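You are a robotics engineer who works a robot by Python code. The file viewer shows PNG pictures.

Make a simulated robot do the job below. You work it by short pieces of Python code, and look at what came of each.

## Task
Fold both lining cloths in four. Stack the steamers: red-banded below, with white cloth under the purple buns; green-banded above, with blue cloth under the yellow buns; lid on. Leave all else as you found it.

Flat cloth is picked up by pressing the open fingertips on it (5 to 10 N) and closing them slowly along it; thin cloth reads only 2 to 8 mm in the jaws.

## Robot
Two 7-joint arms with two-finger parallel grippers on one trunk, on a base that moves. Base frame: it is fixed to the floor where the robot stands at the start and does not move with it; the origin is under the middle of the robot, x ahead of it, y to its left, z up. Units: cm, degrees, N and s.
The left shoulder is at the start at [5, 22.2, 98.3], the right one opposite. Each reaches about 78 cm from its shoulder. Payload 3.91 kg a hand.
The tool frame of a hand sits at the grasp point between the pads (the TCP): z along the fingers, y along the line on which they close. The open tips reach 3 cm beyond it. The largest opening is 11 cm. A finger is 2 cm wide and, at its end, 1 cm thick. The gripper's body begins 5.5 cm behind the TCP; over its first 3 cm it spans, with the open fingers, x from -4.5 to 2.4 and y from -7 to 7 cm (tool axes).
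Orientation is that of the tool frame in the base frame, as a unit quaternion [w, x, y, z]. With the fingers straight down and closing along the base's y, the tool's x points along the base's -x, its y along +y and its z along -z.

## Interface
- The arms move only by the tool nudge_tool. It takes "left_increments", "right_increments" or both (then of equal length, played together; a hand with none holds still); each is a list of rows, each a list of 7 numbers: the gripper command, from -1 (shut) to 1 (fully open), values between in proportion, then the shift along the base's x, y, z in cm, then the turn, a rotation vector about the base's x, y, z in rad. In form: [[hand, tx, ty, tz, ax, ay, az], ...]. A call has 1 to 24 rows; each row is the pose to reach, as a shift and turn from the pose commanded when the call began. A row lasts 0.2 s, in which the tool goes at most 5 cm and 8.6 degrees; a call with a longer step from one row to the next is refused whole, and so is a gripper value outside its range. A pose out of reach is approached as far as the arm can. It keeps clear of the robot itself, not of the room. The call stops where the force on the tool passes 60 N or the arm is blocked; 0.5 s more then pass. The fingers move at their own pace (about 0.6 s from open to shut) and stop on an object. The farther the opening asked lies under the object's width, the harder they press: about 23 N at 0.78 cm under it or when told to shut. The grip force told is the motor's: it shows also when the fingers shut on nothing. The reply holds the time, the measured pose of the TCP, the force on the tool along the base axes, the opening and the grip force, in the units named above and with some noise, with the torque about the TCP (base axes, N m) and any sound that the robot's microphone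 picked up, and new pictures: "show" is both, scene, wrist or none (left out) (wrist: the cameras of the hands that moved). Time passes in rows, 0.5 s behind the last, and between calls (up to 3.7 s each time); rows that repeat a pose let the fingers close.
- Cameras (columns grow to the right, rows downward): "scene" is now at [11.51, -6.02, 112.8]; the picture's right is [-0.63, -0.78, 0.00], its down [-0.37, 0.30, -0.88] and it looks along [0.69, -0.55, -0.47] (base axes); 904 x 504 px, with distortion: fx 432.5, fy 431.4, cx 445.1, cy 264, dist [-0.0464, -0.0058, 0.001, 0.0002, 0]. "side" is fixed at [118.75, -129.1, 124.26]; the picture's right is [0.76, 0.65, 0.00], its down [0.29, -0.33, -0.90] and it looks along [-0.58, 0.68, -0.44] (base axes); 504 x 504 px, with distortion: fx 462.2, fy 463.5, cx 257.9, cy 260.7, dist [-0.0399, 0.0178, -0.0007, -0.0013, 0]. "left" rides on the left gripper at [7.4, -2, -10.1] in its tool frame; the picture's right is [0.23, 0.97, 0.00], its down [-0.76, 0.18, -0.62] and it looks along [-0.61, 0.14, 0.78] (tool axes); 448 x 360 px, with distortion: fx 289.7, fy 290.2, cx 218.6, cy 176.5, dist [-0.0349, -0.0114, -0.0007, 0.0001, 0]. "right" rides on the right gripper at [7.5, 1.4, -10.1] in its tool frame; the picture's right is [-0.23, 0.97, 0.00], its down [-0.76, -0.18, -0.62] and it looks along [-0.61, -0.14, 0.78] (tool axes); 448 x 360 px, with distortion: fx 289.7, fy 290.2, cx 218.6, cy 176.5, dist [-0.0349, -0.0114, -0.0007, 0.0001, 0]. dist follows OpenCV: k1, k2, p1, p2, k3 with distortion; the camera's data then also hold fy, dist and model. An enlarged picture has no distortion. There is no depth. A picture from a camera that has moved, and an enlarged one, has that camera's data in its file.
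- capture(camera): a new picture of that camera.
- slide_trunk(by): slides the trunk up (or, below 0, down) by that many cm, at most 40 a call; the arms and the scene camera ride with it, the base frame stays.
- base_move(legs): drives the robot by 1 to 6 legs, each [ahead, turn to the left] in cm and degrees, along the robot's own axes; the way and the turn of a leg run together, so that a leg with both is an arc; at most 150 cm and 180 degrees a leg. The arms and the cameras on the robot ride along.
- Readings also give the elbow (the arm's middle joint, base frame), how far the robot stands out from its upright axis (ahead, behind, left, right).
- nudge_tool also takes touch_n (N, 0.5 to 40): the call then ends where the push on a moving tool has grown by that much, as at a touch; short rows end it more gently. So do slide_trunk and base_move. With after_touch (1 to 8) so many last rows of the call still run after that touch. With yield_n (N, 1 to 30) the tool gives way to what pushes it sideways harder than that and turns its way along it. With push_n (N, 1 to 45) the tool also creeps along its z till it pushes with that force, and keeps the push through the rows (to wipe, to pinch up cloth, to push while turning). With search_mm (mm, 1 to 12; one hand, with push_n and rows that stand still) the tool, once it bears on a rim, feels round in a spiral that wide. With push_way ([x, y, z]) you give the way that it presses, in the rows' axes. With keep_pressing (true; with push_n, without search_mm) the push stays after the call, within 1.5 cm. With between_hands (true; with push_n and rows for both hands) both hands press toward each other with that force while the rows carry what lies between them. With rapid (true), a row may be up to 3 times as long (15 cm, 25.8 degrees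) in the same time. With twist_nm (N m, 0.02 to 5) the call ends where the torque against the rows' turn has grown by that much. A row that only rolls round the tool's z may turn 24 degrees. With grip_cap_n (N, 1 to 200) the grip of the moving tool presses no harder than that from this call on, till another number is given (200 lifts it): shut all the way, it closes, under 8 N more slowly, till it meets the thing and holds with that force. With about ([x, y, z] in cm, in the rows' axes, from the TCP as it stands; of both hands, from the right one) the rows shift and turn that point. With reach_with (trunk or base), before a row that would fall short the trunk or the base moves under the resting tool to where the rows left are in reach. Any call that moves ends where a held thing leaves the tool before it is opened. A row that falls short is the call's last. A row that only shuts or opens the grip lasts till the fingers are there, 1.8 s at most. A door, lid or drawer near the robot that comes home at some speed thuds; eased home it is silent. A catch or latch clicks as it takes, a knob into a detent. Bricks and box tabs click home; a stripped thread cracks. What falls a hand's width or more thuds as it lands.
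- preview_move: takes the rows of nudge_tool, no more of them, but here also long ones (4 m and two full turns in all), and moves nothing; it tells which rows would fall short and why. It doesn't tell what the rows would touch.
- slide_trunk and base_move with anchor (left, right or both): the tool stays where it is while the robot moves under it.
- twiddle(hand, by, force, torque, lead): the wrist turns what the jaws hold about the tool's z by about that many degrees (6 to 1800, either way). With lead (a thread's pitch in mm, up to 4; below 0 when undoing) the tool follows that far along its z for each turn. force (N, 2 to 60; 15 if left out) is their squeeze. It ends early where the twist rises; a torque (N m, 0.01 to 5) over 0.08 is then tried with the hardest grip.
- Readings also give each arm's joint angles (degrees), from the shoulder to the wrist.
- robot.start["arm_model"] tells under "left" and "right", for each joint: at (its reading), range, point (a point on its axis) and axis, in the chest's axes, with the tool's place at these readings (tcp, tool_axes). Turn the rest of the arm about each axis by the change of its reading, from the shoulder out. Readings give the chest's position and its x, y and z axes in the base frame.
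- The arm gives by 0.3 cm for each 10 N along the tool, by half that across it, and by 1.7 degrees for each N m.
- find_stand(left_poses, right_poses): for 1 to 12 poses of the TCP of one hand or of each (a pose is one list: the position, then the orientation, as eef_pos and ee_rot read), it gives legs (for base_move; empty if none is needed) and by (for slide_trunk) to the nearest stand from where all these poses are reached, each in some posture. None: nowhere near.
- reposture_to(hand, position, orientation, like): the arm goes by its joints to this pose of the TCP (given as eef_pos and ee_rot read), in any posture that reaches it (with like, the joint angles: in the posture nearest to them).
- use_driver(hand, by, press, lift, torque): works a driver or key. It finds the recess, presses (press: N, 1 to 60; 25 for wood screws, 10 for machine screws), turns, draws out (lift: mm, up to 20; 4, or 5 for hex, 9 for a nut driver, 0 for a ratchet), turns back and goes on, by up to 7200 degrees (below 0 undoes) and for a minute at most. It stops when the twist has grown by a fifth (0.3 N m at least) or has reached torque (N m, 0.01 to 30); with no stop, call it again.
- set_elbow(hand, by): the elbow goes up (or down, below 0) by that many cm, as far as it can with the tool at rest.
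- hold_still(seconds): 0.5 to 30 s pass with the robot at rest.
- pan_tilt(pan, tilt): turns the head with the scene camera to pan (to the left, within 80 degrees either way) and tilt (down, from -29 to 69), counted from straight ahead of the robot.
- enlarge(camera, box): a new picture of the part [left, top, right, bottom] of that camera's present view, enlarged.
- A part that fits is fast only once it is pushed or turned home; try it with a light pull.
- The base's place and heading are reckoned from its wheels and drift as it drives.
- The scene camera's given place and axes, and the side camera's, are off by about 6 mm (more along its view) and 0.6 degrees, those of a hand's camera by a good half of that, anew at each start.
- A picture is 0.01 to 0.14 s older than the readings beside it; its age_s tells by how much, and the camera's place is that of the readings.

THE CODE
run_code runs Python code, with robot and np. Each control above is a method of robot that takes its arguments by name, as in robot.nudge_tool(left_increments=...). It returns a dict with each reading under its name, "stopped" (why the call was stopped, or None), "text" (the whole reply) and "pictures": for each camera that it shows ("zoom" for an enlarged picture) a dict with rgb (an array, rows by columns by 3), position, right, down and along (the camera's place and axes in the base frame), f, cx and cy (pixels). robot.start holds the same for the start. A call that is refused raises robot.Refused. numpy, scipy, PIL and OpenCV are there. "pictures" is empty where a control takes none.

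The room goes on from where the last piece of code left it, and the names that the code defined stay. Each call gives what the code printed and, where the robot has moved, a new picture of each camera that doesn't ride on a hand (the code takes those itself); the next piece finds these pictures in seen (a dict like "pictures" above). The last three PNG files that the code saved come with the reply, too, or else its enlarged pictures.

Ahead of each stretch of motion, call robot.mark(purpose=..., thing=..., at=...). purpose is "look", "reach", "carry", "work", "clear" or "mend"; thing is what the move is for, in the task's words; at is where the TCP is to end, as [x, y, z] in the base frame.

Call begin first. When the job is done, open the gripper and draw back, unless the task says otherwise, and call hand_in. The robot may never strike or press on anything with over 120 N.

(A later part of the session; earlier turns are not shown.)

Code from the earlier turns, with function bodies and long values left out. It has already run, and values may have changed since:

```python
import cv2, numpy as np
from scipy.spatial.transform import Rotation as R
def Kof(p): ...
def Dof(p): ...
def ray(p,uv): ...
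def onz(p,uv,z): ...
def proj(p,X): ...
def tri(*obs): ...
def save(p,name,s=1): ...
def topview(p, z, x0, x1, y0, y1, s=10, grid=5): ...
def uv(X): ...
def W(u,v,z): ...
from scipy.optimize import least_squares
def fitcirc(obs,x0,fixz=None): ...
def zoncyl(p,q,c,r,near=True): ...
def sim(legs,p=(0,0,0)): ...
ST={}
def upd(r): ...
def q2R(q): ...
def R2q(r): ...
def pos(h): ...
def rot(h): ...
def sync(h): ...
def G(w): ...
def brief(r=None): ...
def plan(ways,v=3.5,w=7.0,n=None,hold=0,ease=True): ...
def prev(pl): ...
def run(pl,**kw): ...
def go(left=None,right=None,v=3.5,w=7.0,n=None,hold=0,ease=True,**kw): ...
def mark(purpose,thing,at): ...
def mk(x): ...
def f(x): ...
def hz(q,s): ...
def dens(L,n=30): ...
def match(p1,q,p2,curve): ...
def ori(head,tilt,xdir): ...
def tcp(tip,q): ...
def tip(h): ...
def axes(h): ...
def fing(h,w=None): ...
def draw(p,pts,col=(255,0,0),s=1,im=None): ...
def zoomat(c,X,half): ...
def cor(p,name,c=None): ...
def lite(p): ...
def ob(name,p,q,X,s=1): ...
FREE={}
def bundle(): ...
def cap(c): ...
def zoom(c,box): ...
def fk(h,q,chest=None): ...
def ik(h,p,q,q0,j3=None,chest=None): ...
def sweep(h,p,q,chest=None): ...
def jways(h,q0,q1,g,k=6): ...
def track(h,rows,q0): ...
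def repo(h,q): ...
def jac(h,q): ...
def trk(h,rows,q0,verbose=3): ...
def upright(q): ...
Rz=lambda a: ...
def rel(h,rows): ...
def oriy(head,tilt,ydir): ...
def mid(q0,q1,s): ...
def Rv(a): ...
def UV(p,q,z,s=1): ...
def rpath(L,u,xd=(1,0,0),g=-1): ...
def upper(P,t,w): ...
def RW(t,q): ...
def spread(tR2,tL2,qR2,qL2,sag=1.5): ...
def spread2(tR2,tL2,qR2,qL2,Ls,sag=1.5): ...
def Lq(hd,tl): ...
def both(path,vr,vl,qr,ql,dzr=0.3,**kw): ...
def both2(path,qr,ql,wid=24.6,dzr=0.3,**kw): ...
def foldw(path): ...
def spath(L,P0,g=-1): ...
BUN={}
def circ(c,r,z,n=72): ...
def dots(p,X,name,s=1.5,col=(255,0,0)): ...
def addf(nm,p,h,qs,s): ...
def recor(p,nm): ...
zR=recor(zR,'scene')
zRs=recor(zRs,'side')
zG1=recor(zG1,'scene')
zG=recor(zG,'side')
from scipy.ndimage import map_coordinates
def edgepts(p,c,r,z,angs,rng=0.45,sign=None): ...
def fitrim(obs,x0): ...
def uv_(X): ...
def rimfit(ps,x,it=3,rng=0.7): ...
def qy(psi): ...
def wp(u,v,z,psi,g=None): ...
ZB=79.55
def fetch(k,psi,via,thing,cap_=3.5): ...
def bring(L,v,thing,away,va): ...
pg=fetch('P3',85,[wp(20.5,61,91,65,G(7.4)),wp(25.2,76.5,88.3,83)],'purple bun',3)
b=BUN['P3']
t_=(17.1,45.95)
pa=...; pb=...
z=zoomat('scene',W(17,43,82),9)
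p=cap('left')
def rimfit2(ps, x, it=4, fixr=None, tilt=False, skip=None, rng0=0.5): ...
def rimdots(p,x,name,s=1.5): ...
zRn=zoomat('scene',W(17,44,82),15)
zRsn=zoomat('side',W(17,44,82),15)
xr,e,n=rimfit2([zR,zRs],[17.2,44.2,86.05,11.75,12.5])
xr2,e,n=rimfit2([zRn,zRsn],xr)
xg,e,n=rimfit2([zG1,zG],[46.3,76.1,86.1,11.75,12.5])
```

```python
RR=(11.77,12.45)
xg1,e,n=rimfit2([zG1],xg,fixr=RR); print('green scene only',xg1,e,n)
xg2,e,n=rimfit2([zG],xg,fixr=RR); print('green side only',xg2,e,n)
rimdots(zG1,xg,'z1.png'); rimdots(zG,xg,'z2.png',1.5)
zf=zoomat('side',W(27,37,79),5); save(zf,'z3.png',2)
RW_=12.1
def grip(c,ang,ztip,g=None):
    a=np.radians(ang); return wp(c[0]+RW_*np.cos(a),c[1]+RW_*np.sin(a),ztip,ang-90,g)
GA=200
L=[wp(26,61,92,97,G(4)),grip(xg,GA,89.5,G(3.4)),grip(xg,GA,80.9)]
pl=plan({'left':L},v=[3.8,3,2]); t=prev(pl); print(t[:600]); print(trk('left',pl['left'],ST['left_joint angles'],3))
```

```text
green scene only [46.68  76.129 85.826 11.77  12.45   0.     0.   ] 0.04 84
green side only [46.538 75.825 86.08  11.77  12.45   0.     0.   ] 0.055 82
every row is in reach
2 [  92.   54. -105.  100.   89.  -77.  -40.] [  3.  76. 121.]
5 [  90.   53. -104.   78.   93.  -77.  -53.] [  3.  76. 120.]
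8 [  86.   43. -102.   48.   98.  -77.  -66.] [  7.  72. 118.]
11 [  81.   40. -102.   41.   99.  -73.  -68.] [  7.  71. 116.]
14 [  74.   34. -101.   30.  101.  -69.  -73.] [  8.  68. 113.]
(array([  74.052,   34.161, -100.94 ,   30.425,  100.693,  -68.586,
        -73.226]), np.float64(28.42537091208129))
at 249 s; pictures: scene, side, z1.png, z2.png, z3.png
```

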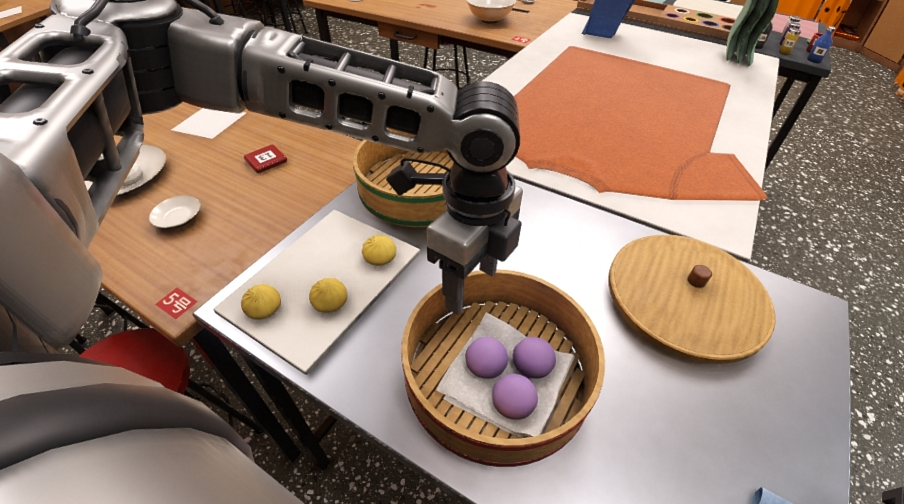

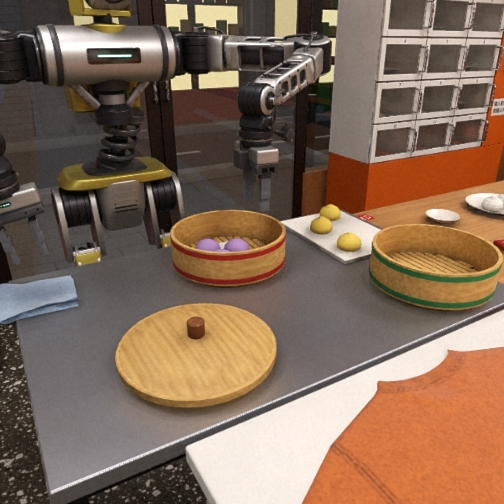

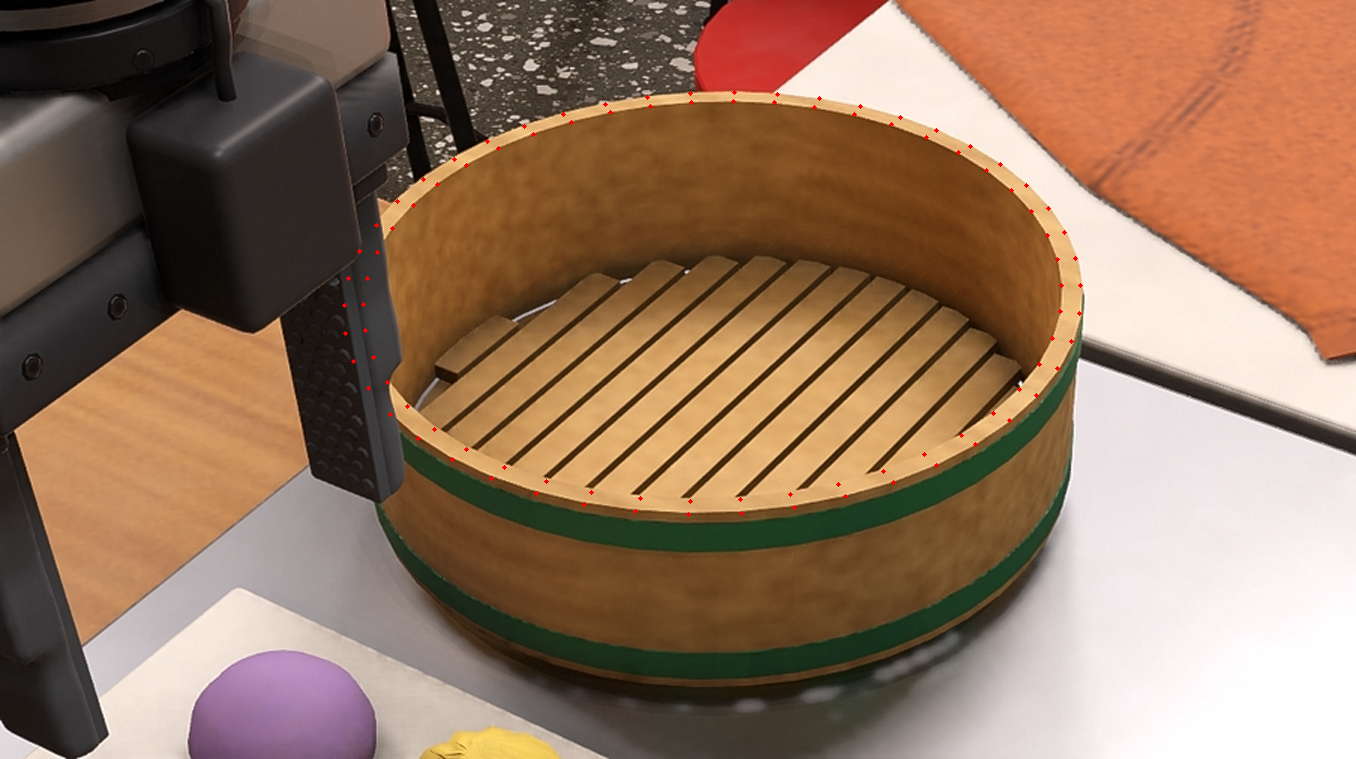

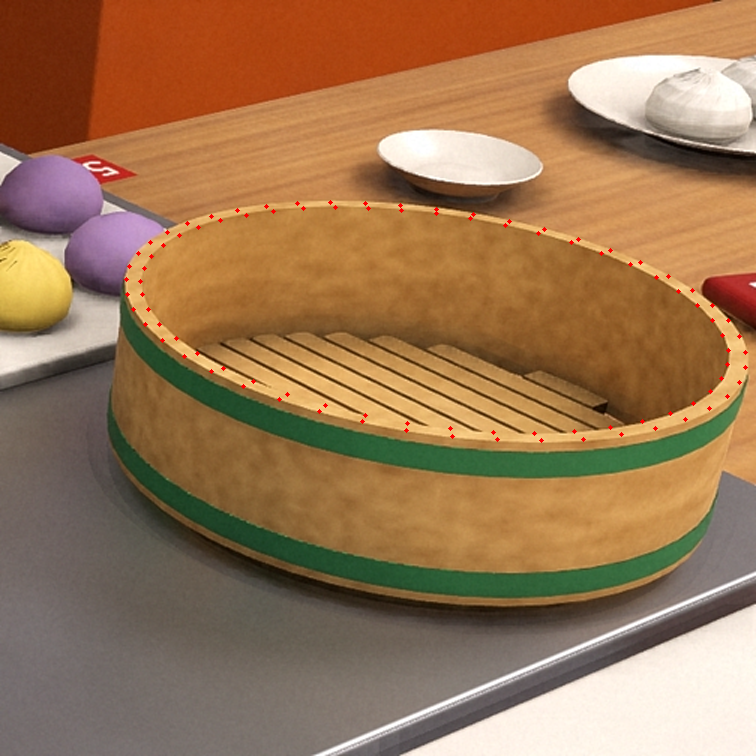

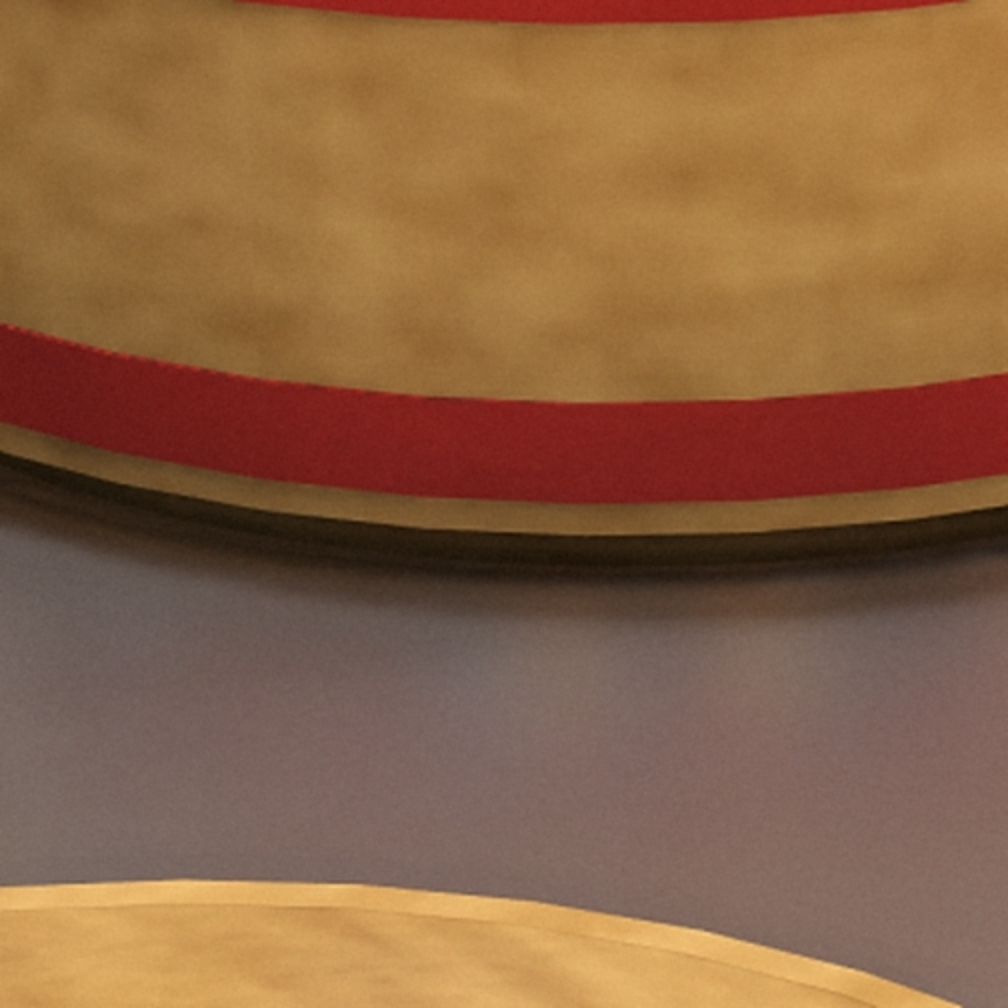

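```python
mark('reach','green-banded steamer',L[-1][0]); r=run(pl,grip_cap_n=200); brief(r)
p=cap('left'); save(p,'l.png',2)
z2=zoomat('side',pos('left'),8); save(z2,'z2.png',1.5)
z=zoomat('scene',pos('left'),10); save(z,'z1.png',1.2)
```

```text
left uvz [35.418 71.982 89.13 ] F [-1.4, 0.5, 1.1] w 3.55 gf 1.3 J [79.9, 36.7, -100.3, 34.2, 100.0, -75.6, -72.0] elb [  8.  69. 116.]
right uvz [11.532  4.458 89.42 ] F [0.7, -0.4, 0.0] w 4.02 gf 0.0 J [82.1, 71.6, -107.1, 120.9, -99.6, 62.2, 53.4] elb [ -7. -19. 118.]
stopped stopped in row 15 (left hand): the force on the tool passed its limit at 71 N (the readings are from after the stop); the commanded pose is now the measured one clock 252.5
  > left joints allow a turn about the tool's z of: [100.0, -240.0]
  > stops so far: 1, the hardest at 71 N
  > stopped in row 15 (left hand): the force on the tool passed its limit at 71 N (the readings are from after the stop); the commanded pose is now the measured one
at 253 s; hardest force stop 71 N; pictures: scene, side, l.png, z2.png, z1.png
```

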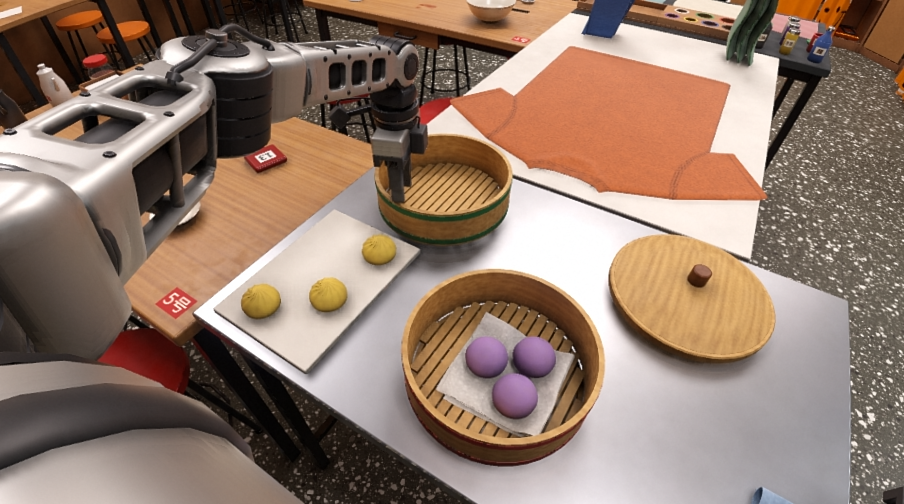

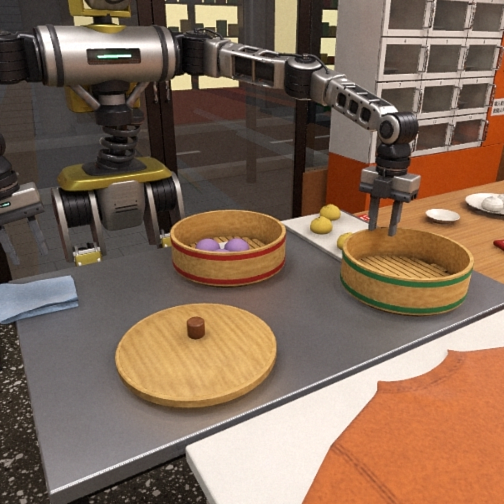

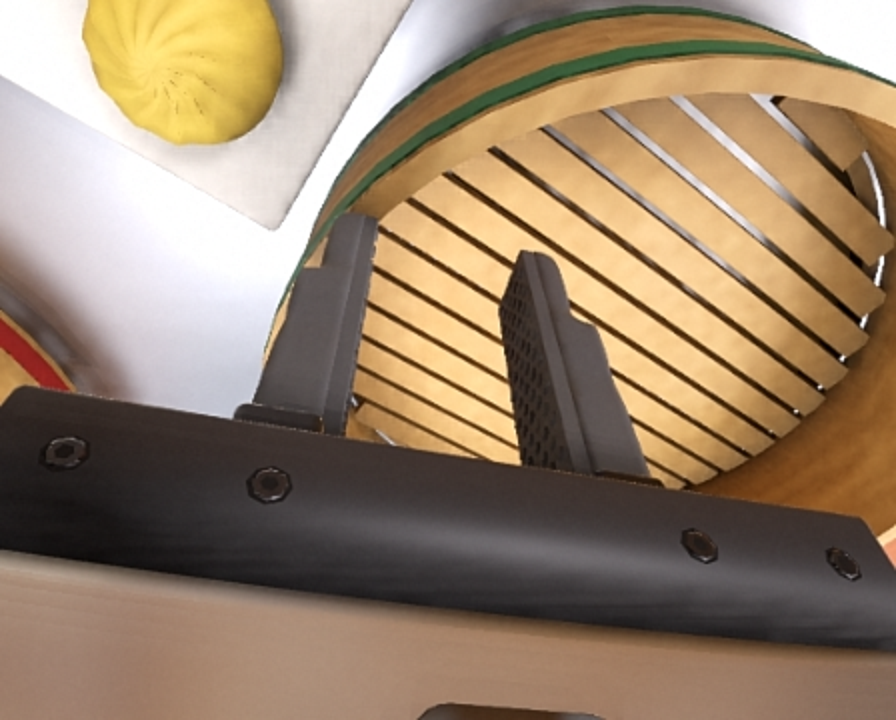

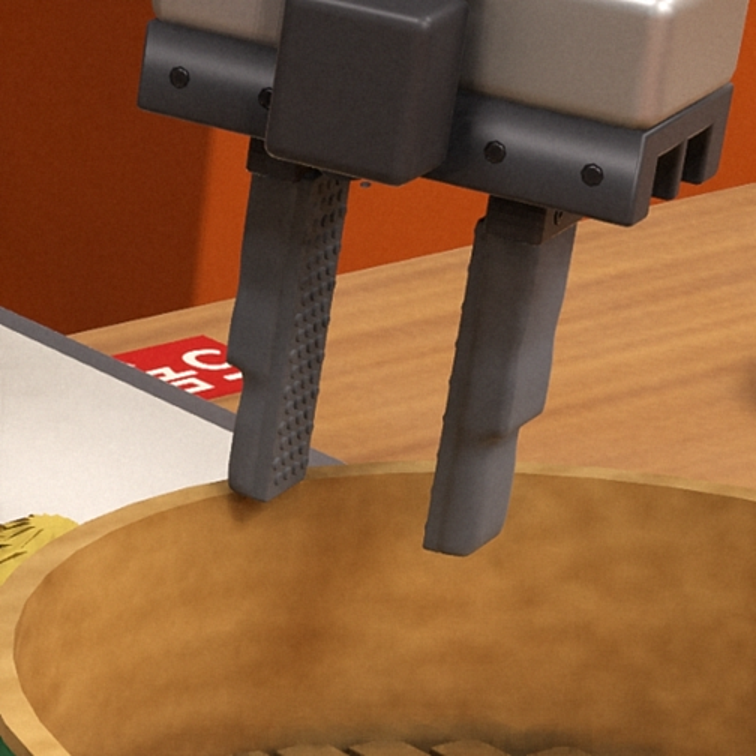

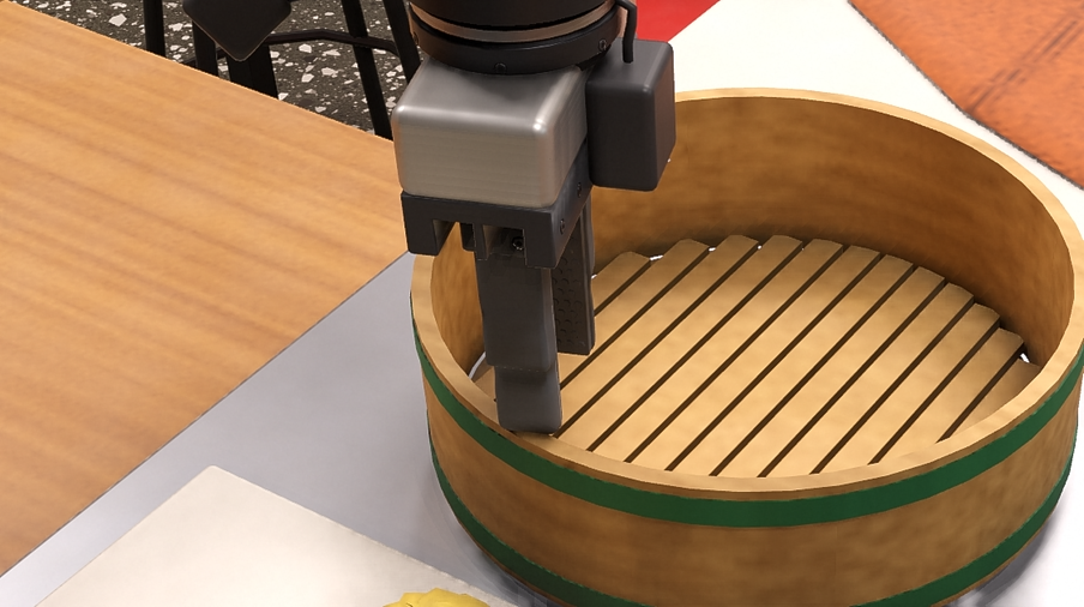

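```python
zG1=zoomat('scene',W(44,69,82),15); zG=zoomat('side',W(44,69,82),16)
c0=fitcirc([(zG1,[hz(q,1) for q in []])] ,[0,0,0,0]) if False else None
pS=cap('scene'); pD=cap('side')
a=[uv(onz(pS,q,86.1)) for q in[(446,135),(513,170),(470,209),(415,208),(377,180)]]
A=np.array(a)[:,:2]; s=least_squares(lambda c:np.linalg.norm(A-c,axis=1)-12.45,[44,69]); print(s.x,s.fun)
xg_old=xg.copy()
xg,e,n=rimfit2([zG1,zG],[s.x[0],s.x[1],86.1,11.77,12.45],fixr=RR,rng0=0.8,it=5); print('green',xg,e,n,'moved',xg[:2]-xg_old[:2])
xt,e,n=rimfit2([zG1,zG],xg,fixr=RR,tilt=True); print('tilt',xt,e,n)
zRn=zoomat('scene',W(17,44,82),15); zRsn=zoomat('side',W(17,44,82),15)
xr2,e,n=rimfit2([zRn,zRsn],xr,fixr=RR); print('red now',xr2,e,n)
rimdots(zG1,xg,'z1.png'); rimdots(zG,xg,'z2.png',1.5)
zT2=zoomat('scene',W(17,76,80),13); dots(zT2,[FREE[k] for k in('Y1','Y2','Y3','tc','tc2')],'z3.png',1.2)
```

```text
[44.882 69.409] [-0.927 -0.059 -0.495 -0.488 -0.056]
green [44.657 69.575 86.01  11.77  12.45   0.     0.   ] 0.054 162 moved [-1.763 -6.389]
tilt [44.691 69.555 86.027 11.77  12.45  -0.006 -0.   ] 0.021 163
red now [17.137 44.197 86.164 11.77  12.45   0.     0.   ] 0.027 158
at 253 s; pictures: z1.png, z2.png, z3.png
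```

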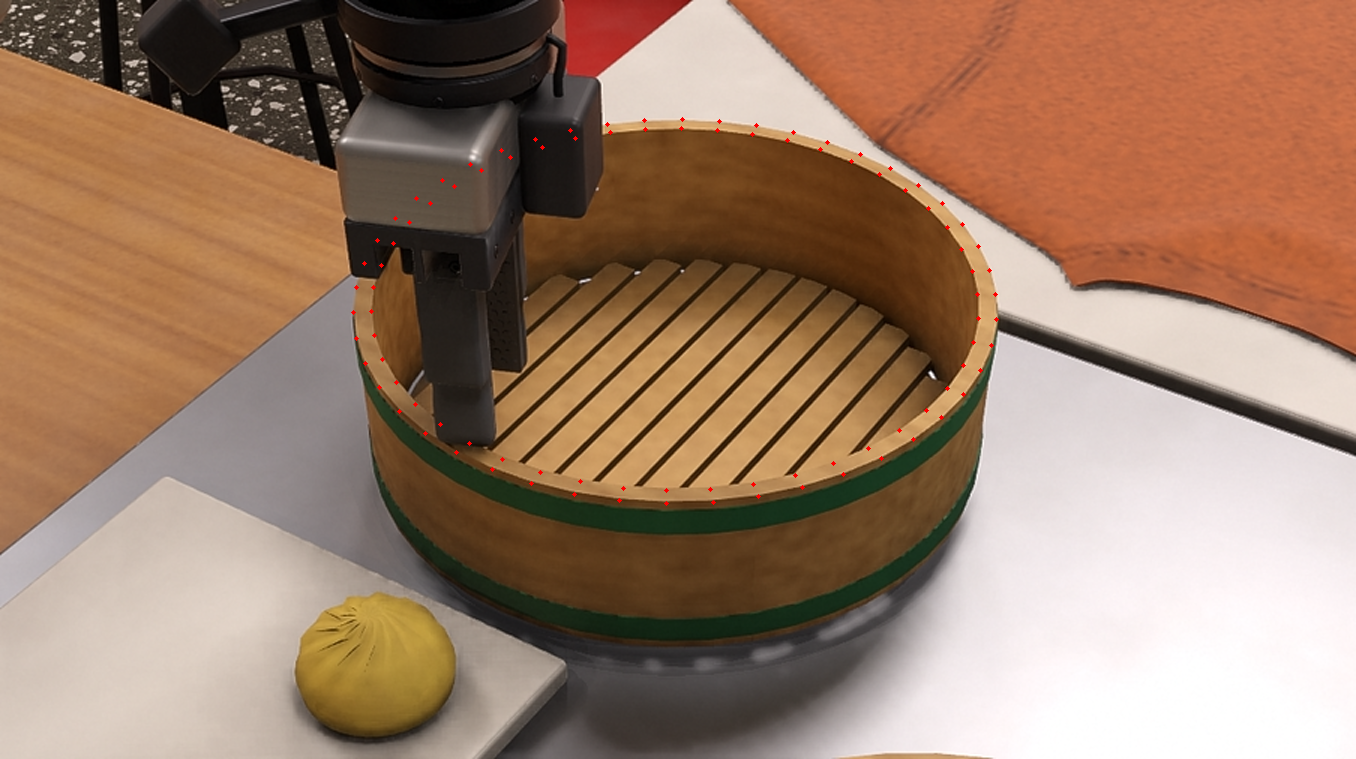

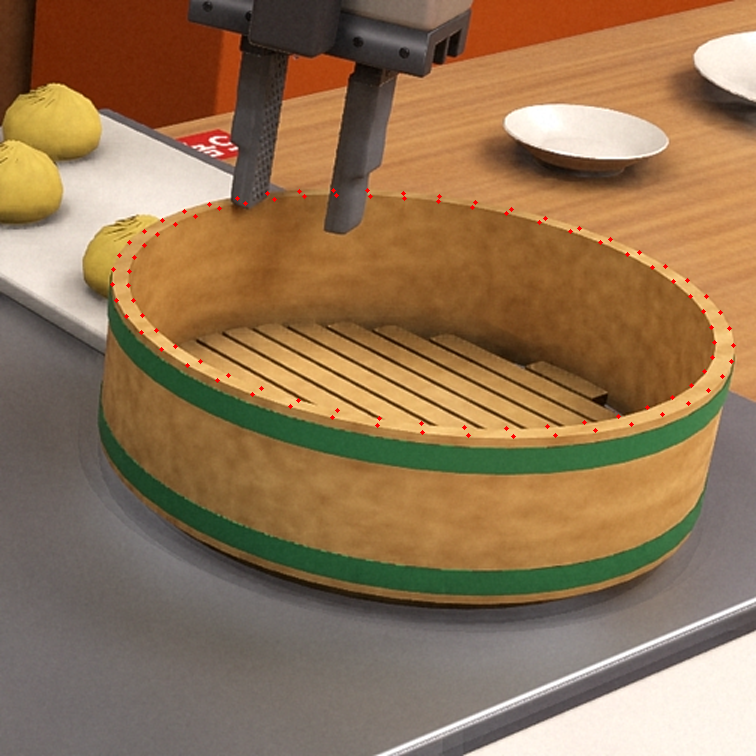

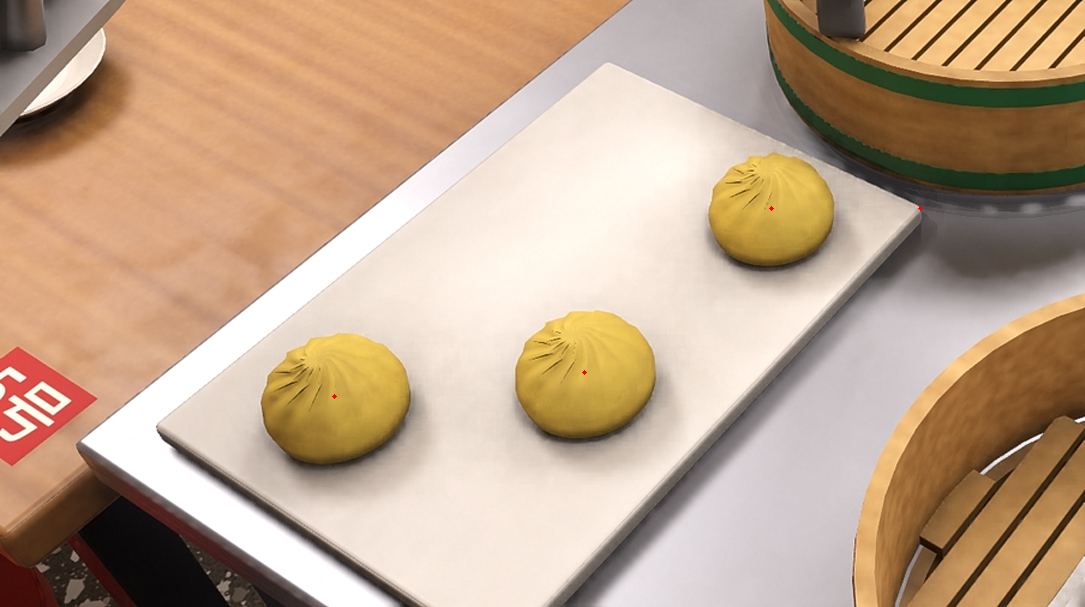

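```python
T0=tip('left')
L=[wp(T0[0],T0[1]-0.2,88.2,110,G(3.5)),grip(xg,GA,88.0,G(3.5))]
pl=plan({'left':L},v=[1.8,2.6]); t=prev(pl); print(t[:300])
mark('mend','green-banded steamer',grip(xg,GA,80.9)[0]); r=run(pl); brief(r)
zG1=zoomat('scene',W(44,69,82),15); zG=zoomat('side',W(44,69,82),16)
xg2,e,n=rimfit2([zG1,zG],xg,fixr=RR); print('green',xg2,e,n)
p=cap('left'); rimdots(p,xg2,'l.png',2)
rimdots(zG,xg2,'z2.png',1.5)
```

```text
every row is in reach
left uvz [33.286 65.536 91.04 ] F [0.5, -0.4, -3.2] w 3.5 gf 0.1 J [85.1, 44.0, -103.5, 62.1, 94.3, -73.1, -50.7] elb [  6.  73. 118.]
right uvz [11.563  4.491 89.4  ] F [0.8, -0.1, -0.9] w 4.02 gf 0.1 J [81.9, 71.5, -107.2, 120.8, -99.7, 62.0, 53.4] elb [ -7. -19. 118.]
stopped None clock 254.2
  > left joints allow a turn about the tool's z of: [120.0, -220.0]
  > stops so far: 1, the hardest at 71 N
green [44.69  69.577 86.019 11.77  12.45   0.     0.   ] 0.048 160
at 254 s; pictures: scene, side, l.png, z2.png
```

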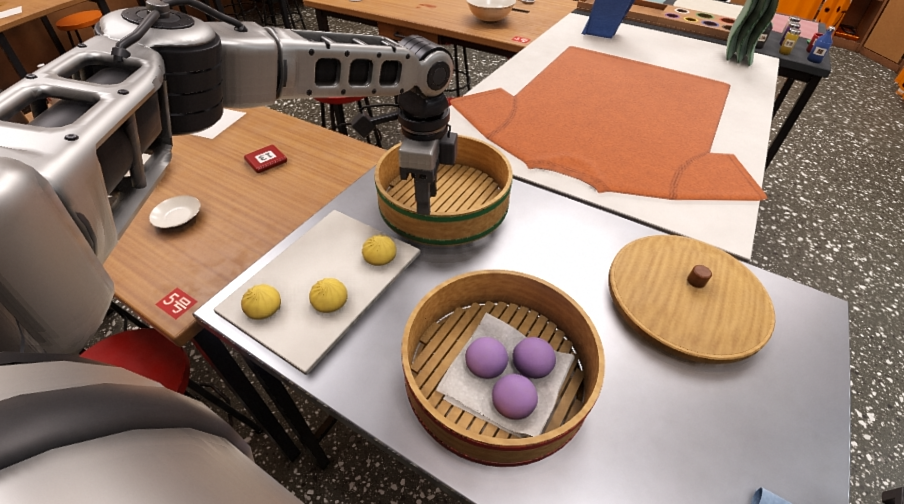

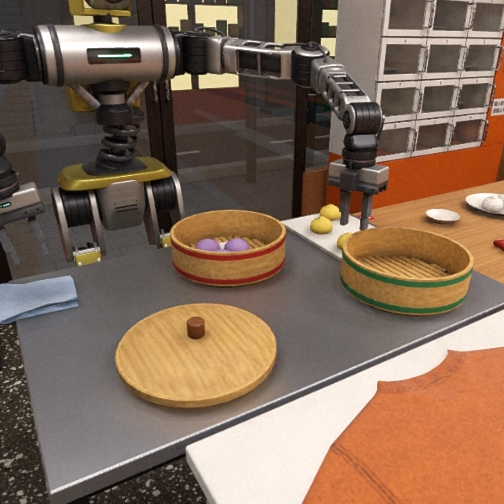

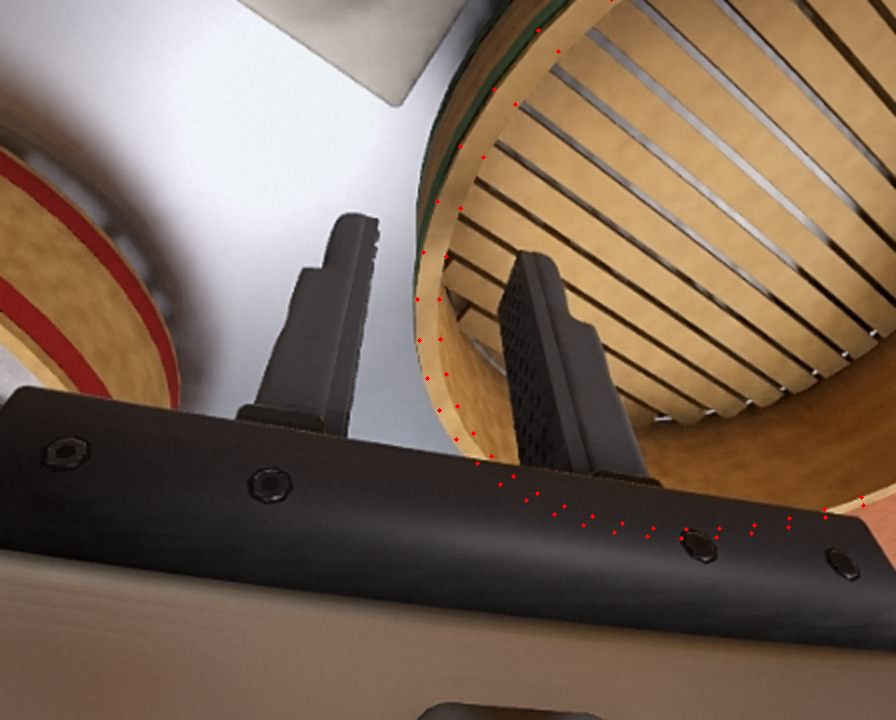

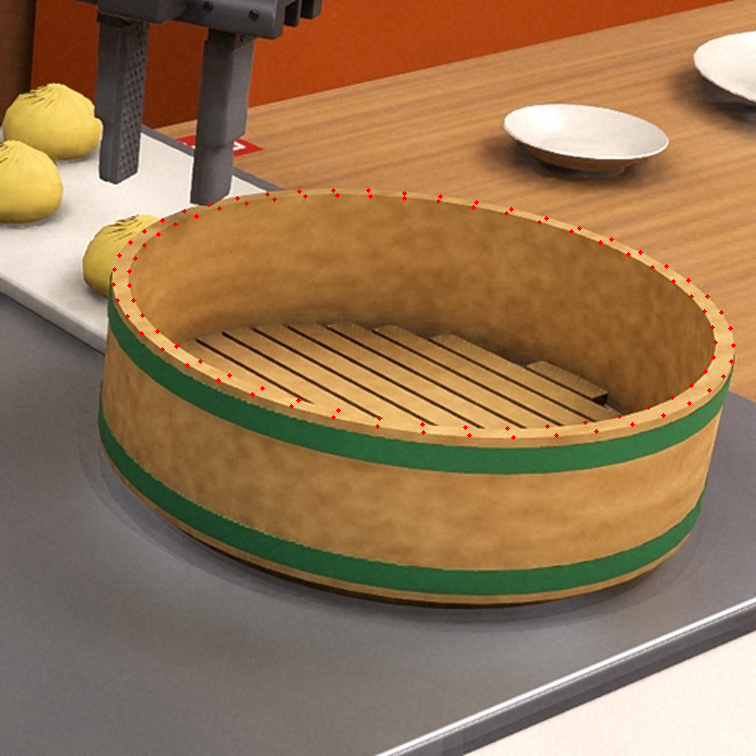

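```python
xg=xg2
L=[grip(xg,GA,80.9)]
mark('reach','green-banded steamer',L[-1][0]); r=go(left=L,n=5,touch_n=10); print(r['stopped'],tip('left'))
if not r['stopped']:
    r=go(left=[(None,None,-1)],n=1,hold=1,ease=False); print(ST['left_gripper_width'],ST['left_gripper_force'],ST['left_contact_force'],ST['left_torque'])
    F0=np.array(ST['left_contact_force']); M0=np.array(ST['left_torque'])
    if 0.3<ST['left_gripper_width']<1.2:
        mark('carry','green-banded steamer',grip(xr,110,88.2)[0])
        r=go(left=[grip(xg,GA,88.5)],v=1.6); brief(r); print(ST['left_torque'])
        zG1=zoomat('scene',W(xg[0],xg[1],90),15); zG=zoomat('side',W(xg[0],xg[1],90),16)
        xt,e,n=rimfit2([zG1,zG],np.r_[xg[:2],93.3,RR],fixr=RR,tilt=True,rng0=1.0,it=6); print('tilt',xt,e,n)
        rimdots(zG1,xt,'z1.png'); rimdots(zG,xt,'z2.png',2)
```

```text
None [33.303 65.492 80.92 ]
0.67 23.2 [0.0, -0.1, -0.6] [0.02, 0.07, 0.17]
left uvz [33.265 65.507 91.5  ] F [0.5, -1.5, -5.2] w 0.67 gf 23.2 J [85.0, 44.4, -102.5, 62.7, 93.7, -73.8, -50.5] elb [  6.  73. 118.]
right uvz [11.578  4.507 89.4  ] F [1.5, 0.3, -0.9] w 4.02 gf 0.0 J [81.8, 71.4, -107.3, 120.7, -99.8, 61.8, 53.4] elb [ -7. -19. 118.]
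stopped None clock 260.2
  > left joints allow a turn about the tool's z of: [120.0, -220.0]
  > stops so far: 1, the hardest at 71 N
[0.08, 0.24, -0.15]
tilt [45.162 69.774 93.381 11.77  12.45   0.01   0.004] 0.07 144
at 260 s; pictures: scene, side, z1.png, z2.png
```

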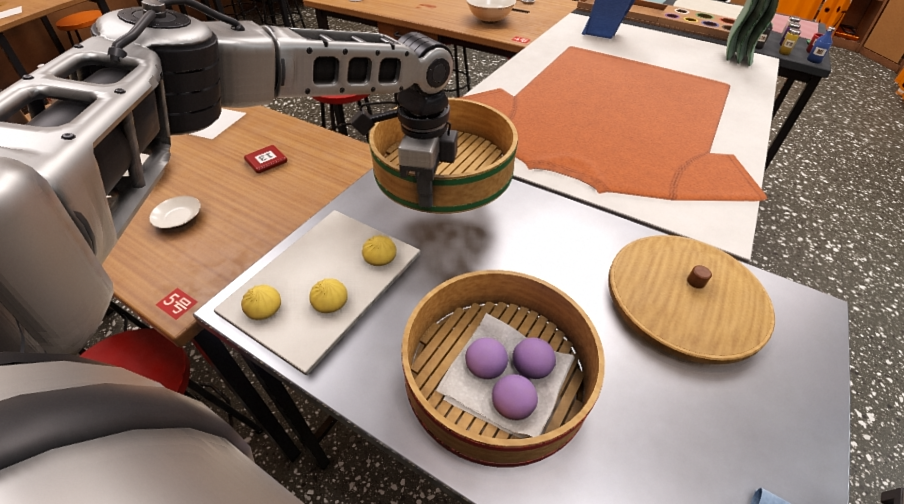

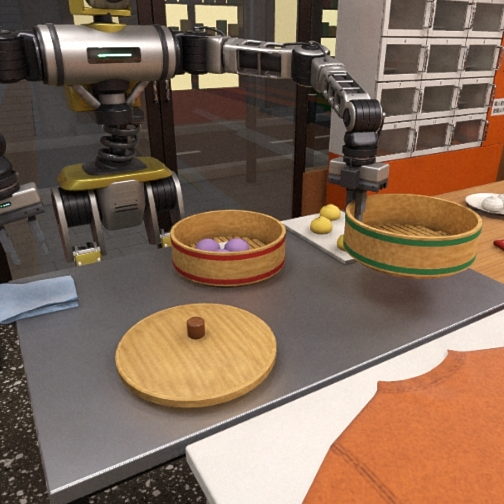

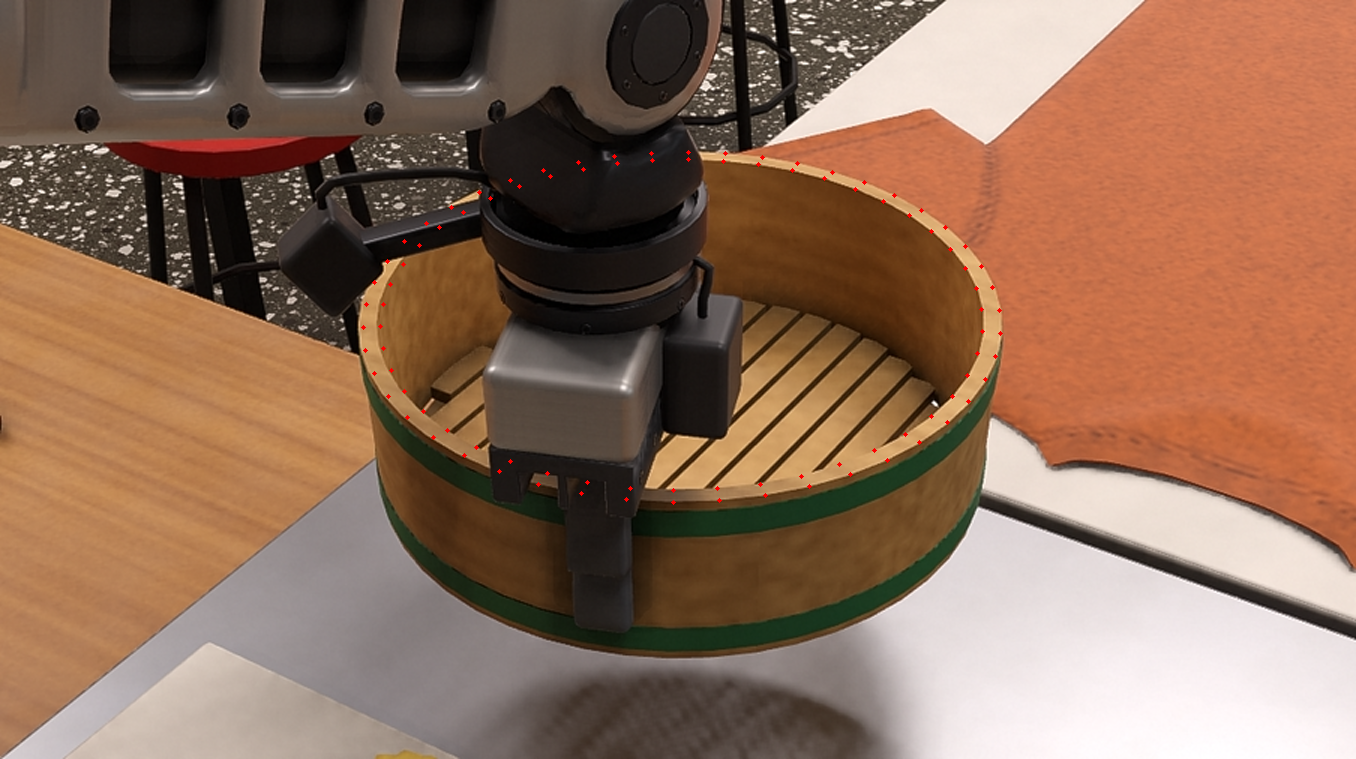

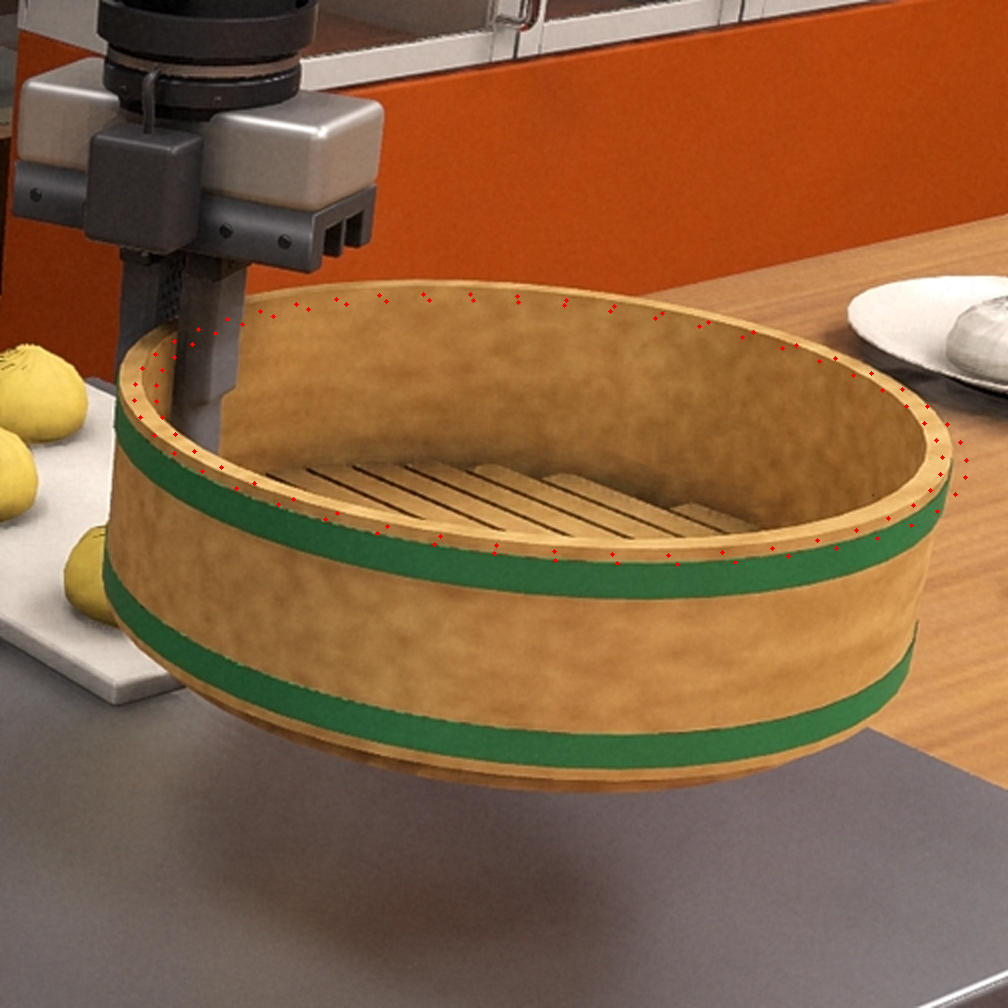

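```python
xt,e,n=rimfit2([zG1,zG],np.r_[xg[:2],93.65,RR],fixr=RR,tilt=True,rng0=0.5,it=5); print('tilt',xt,e,n)
rimdots(zG,xt,'z2.png',2)
Cg=rot('left').inv().apply(W(*xt[:3])-pos('left')); print('centre in tool',Cg)
print(uv(pos('left')),R.as_rotvec(rot('left')*qy(110).inv(),degrees=True))
def hold(c,ang,zrim):
    q=qy(ang-90); return (W(c[0],c[1],zrim)-q.apply(Cg),q,None)
L=[hold((42.5,66.5),193,96.6),hold((31,54),155,97.4),hold((20,46),120,97.2),hold(xr,110,95.6)]
pl=plan({'left':L},v=[2.4,3,3,2],w=5.5); t=prev(pl); print(t[:400]); print(trk('left',pl['left'],ST['left_joint angles'],2))
for p_,q_,g_ in pl['left'][::2]: print(uv(p_).round(1),uv(p_+q_.apply(Cg)).round(1))
```

```text
tilt [44.653 69.555 93.755 11.77  12.45   0.004  0.002] 0.036 158
centre in tool [-0.059 12.107 -2.135]
[33.265 65.507 91.5  ] [ 0.083 -0.567 -0.138]
every row is in reach
1 [  88.   48. -102.   71.   93.  -77.  -50.] [  5.  74. 120.]
3 [  90.   52. -103.   83.   92.  -77.  -53.] [  4.  76. 120.]
5 [  91.   56. -103.   93.   90.  -77.  -57.] [  2.  77. 120.]
7 [  91.   60. -104.  102.   88.  -77.  -62.] [  1.  78. 121.]
9 [  92.   62. -105.  109.   87.  -77.  -68.] [ -0.  79. 121.]
11 [  92.   63. -105.  114.   85.  -78.  -74.] [ -1.  79. 121.]
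13 [  92.   65. -106.  119.   84.  -78.  -81.] [ -2.  80. 121.]
15 [  92.   65. -106.  122.   83.  -77.  -89.] [ -2.  80. 121.]
17 [  91.   64. -108.  124.   81.  -76.  -96.] [ -2.  80. 120.]
18 [  90.   64. -108.  124.   80.  -75.  -97.] [ -1.  79. 120.]
(array([  90.252,   64.039, -107.965,  124.392,   79.838,  -75.38 ,
        -97.102]), np.float64(19.608190005786724))
[32.7 65.  92.4] [44.2 68.8 94.5]
[30.  63.5 94.6] [41.9 65.7 96.7]
[26.9 62.1 94.9] [39.  62.1 97.1]
[23.8 60.8 95.2] [35.7 58.5 97.3]
[21.  59.6 95.3] [32.3 55.2 97.4]
[18.7 58.6 95.3] [29.  52.2 97.4]
[16.7 57.8 95.2] [25.7 49.6 97.4]
[15.  57.  95.1] [22.3 47.4 97.3]
[13.6 56.3 94.8] [19.1 45.4 96.9]
[13.  55.6 93.5] [17.1 44.2 95.6]
at 260 s; pictures: scene, side, z2.png
```

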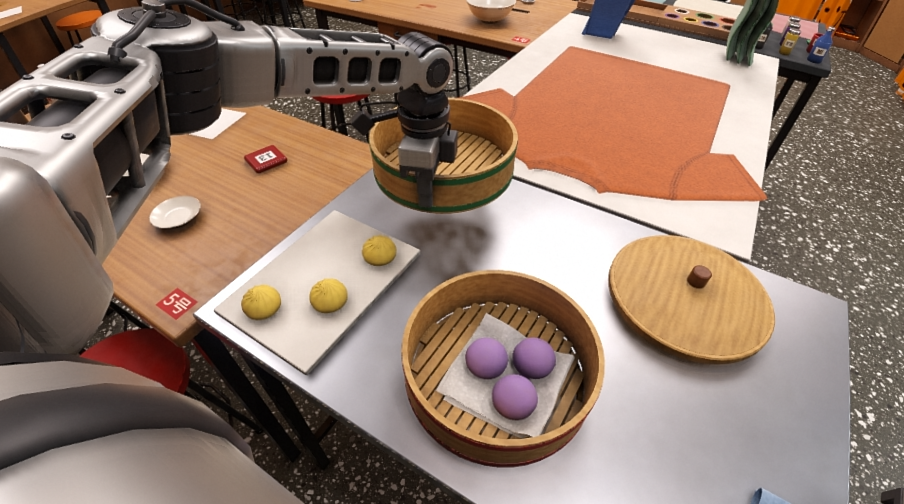

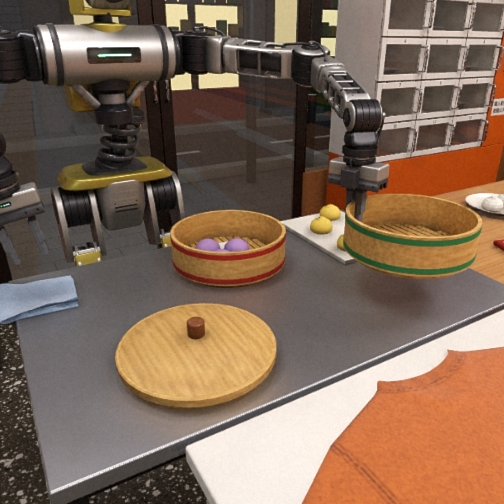

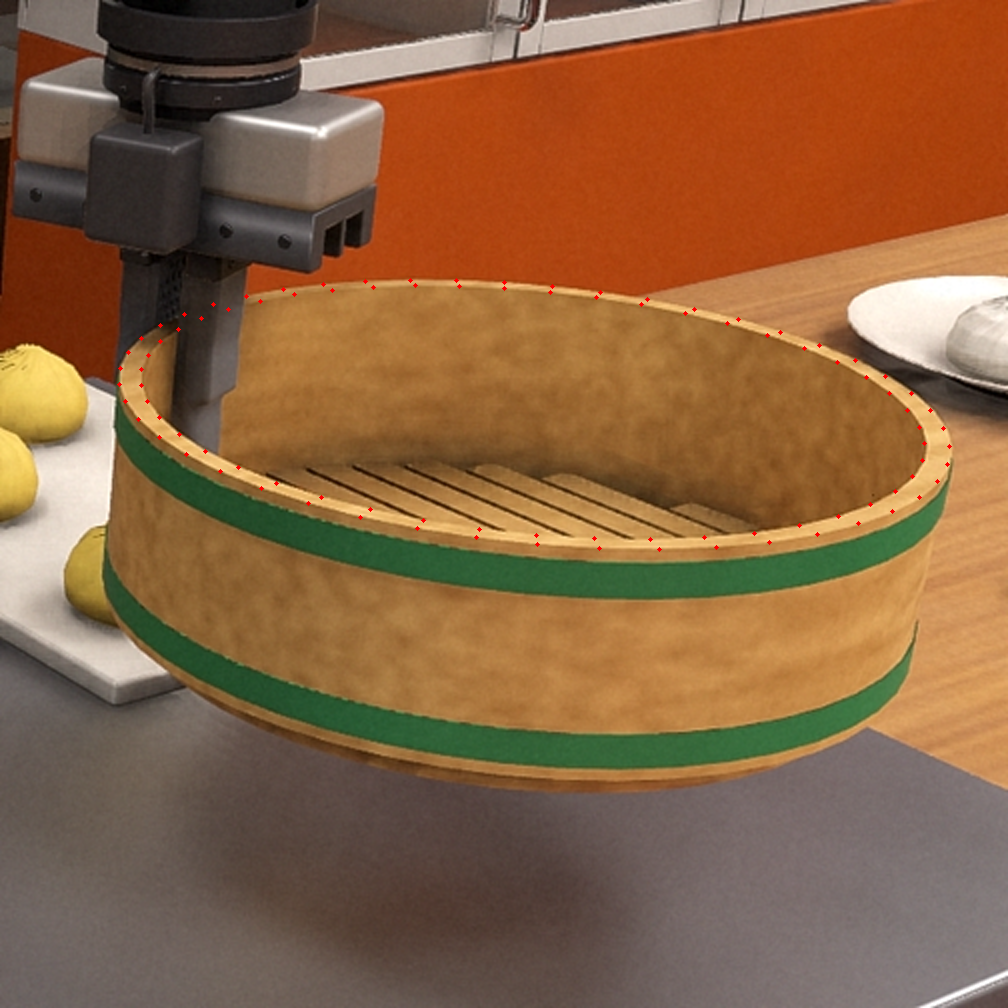

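```python
mark('carry','green-banded steamer',hold(xr,110,93.2)[0]); r=run(pl); brief(r)
zG1=zoomat('scene',W(xr[0],xr[1],89),16); zG=zoomat('side',W(xr[0],xr[1],88),15)
c=uv_(pos('left')+rot('left').apply(Cg)); print('expected',c)
xt,e,n=rimfit2([zG1,zG],np.r_[c,RR],fixr=RR,tilt=True,rng0=0.5,it=5); print('tilt',xt,e,n,'red',xr[:3])
rimdots(zG1,xt,'z1.png'); rimdots(zG,xt,'z2.png',2)
p=cap('left'); save(p,'l.png',2)
```

```text
left uvz [13.029 55.692 93.45 ] F [0.1, 2.0, -4.3] w 0.67 gf 23.0 J [89.6, 64.8, -107.7, 124.6, 79.2, -74.7, -97.3] elb [ -2.  80. 120.]
right uvz [11.582  4.497 89.39 ] F [1.7, 1.2, -0.5] w 4.02 gf 0.1 J [81.6, 71.3, -107.4, 120.5, -100.0, 61.6, 53.4] elb [ -7. -18. 118.]
stopped None clock 264.4
  > left joints allow a turn about the tool's z of: [70.0, -270.0]
  > stops so far: 1, the hardest at 71 N
expected [17.129 44.327 95.73 ]
tilt [17.033 44.266 95.873 11.77  12.45  -0.002 -0.011] 0.03 166 red [17.129 44.194 86.167]
at 264 s; pictures: scene, side, z1.png, z2.png, l.png
```

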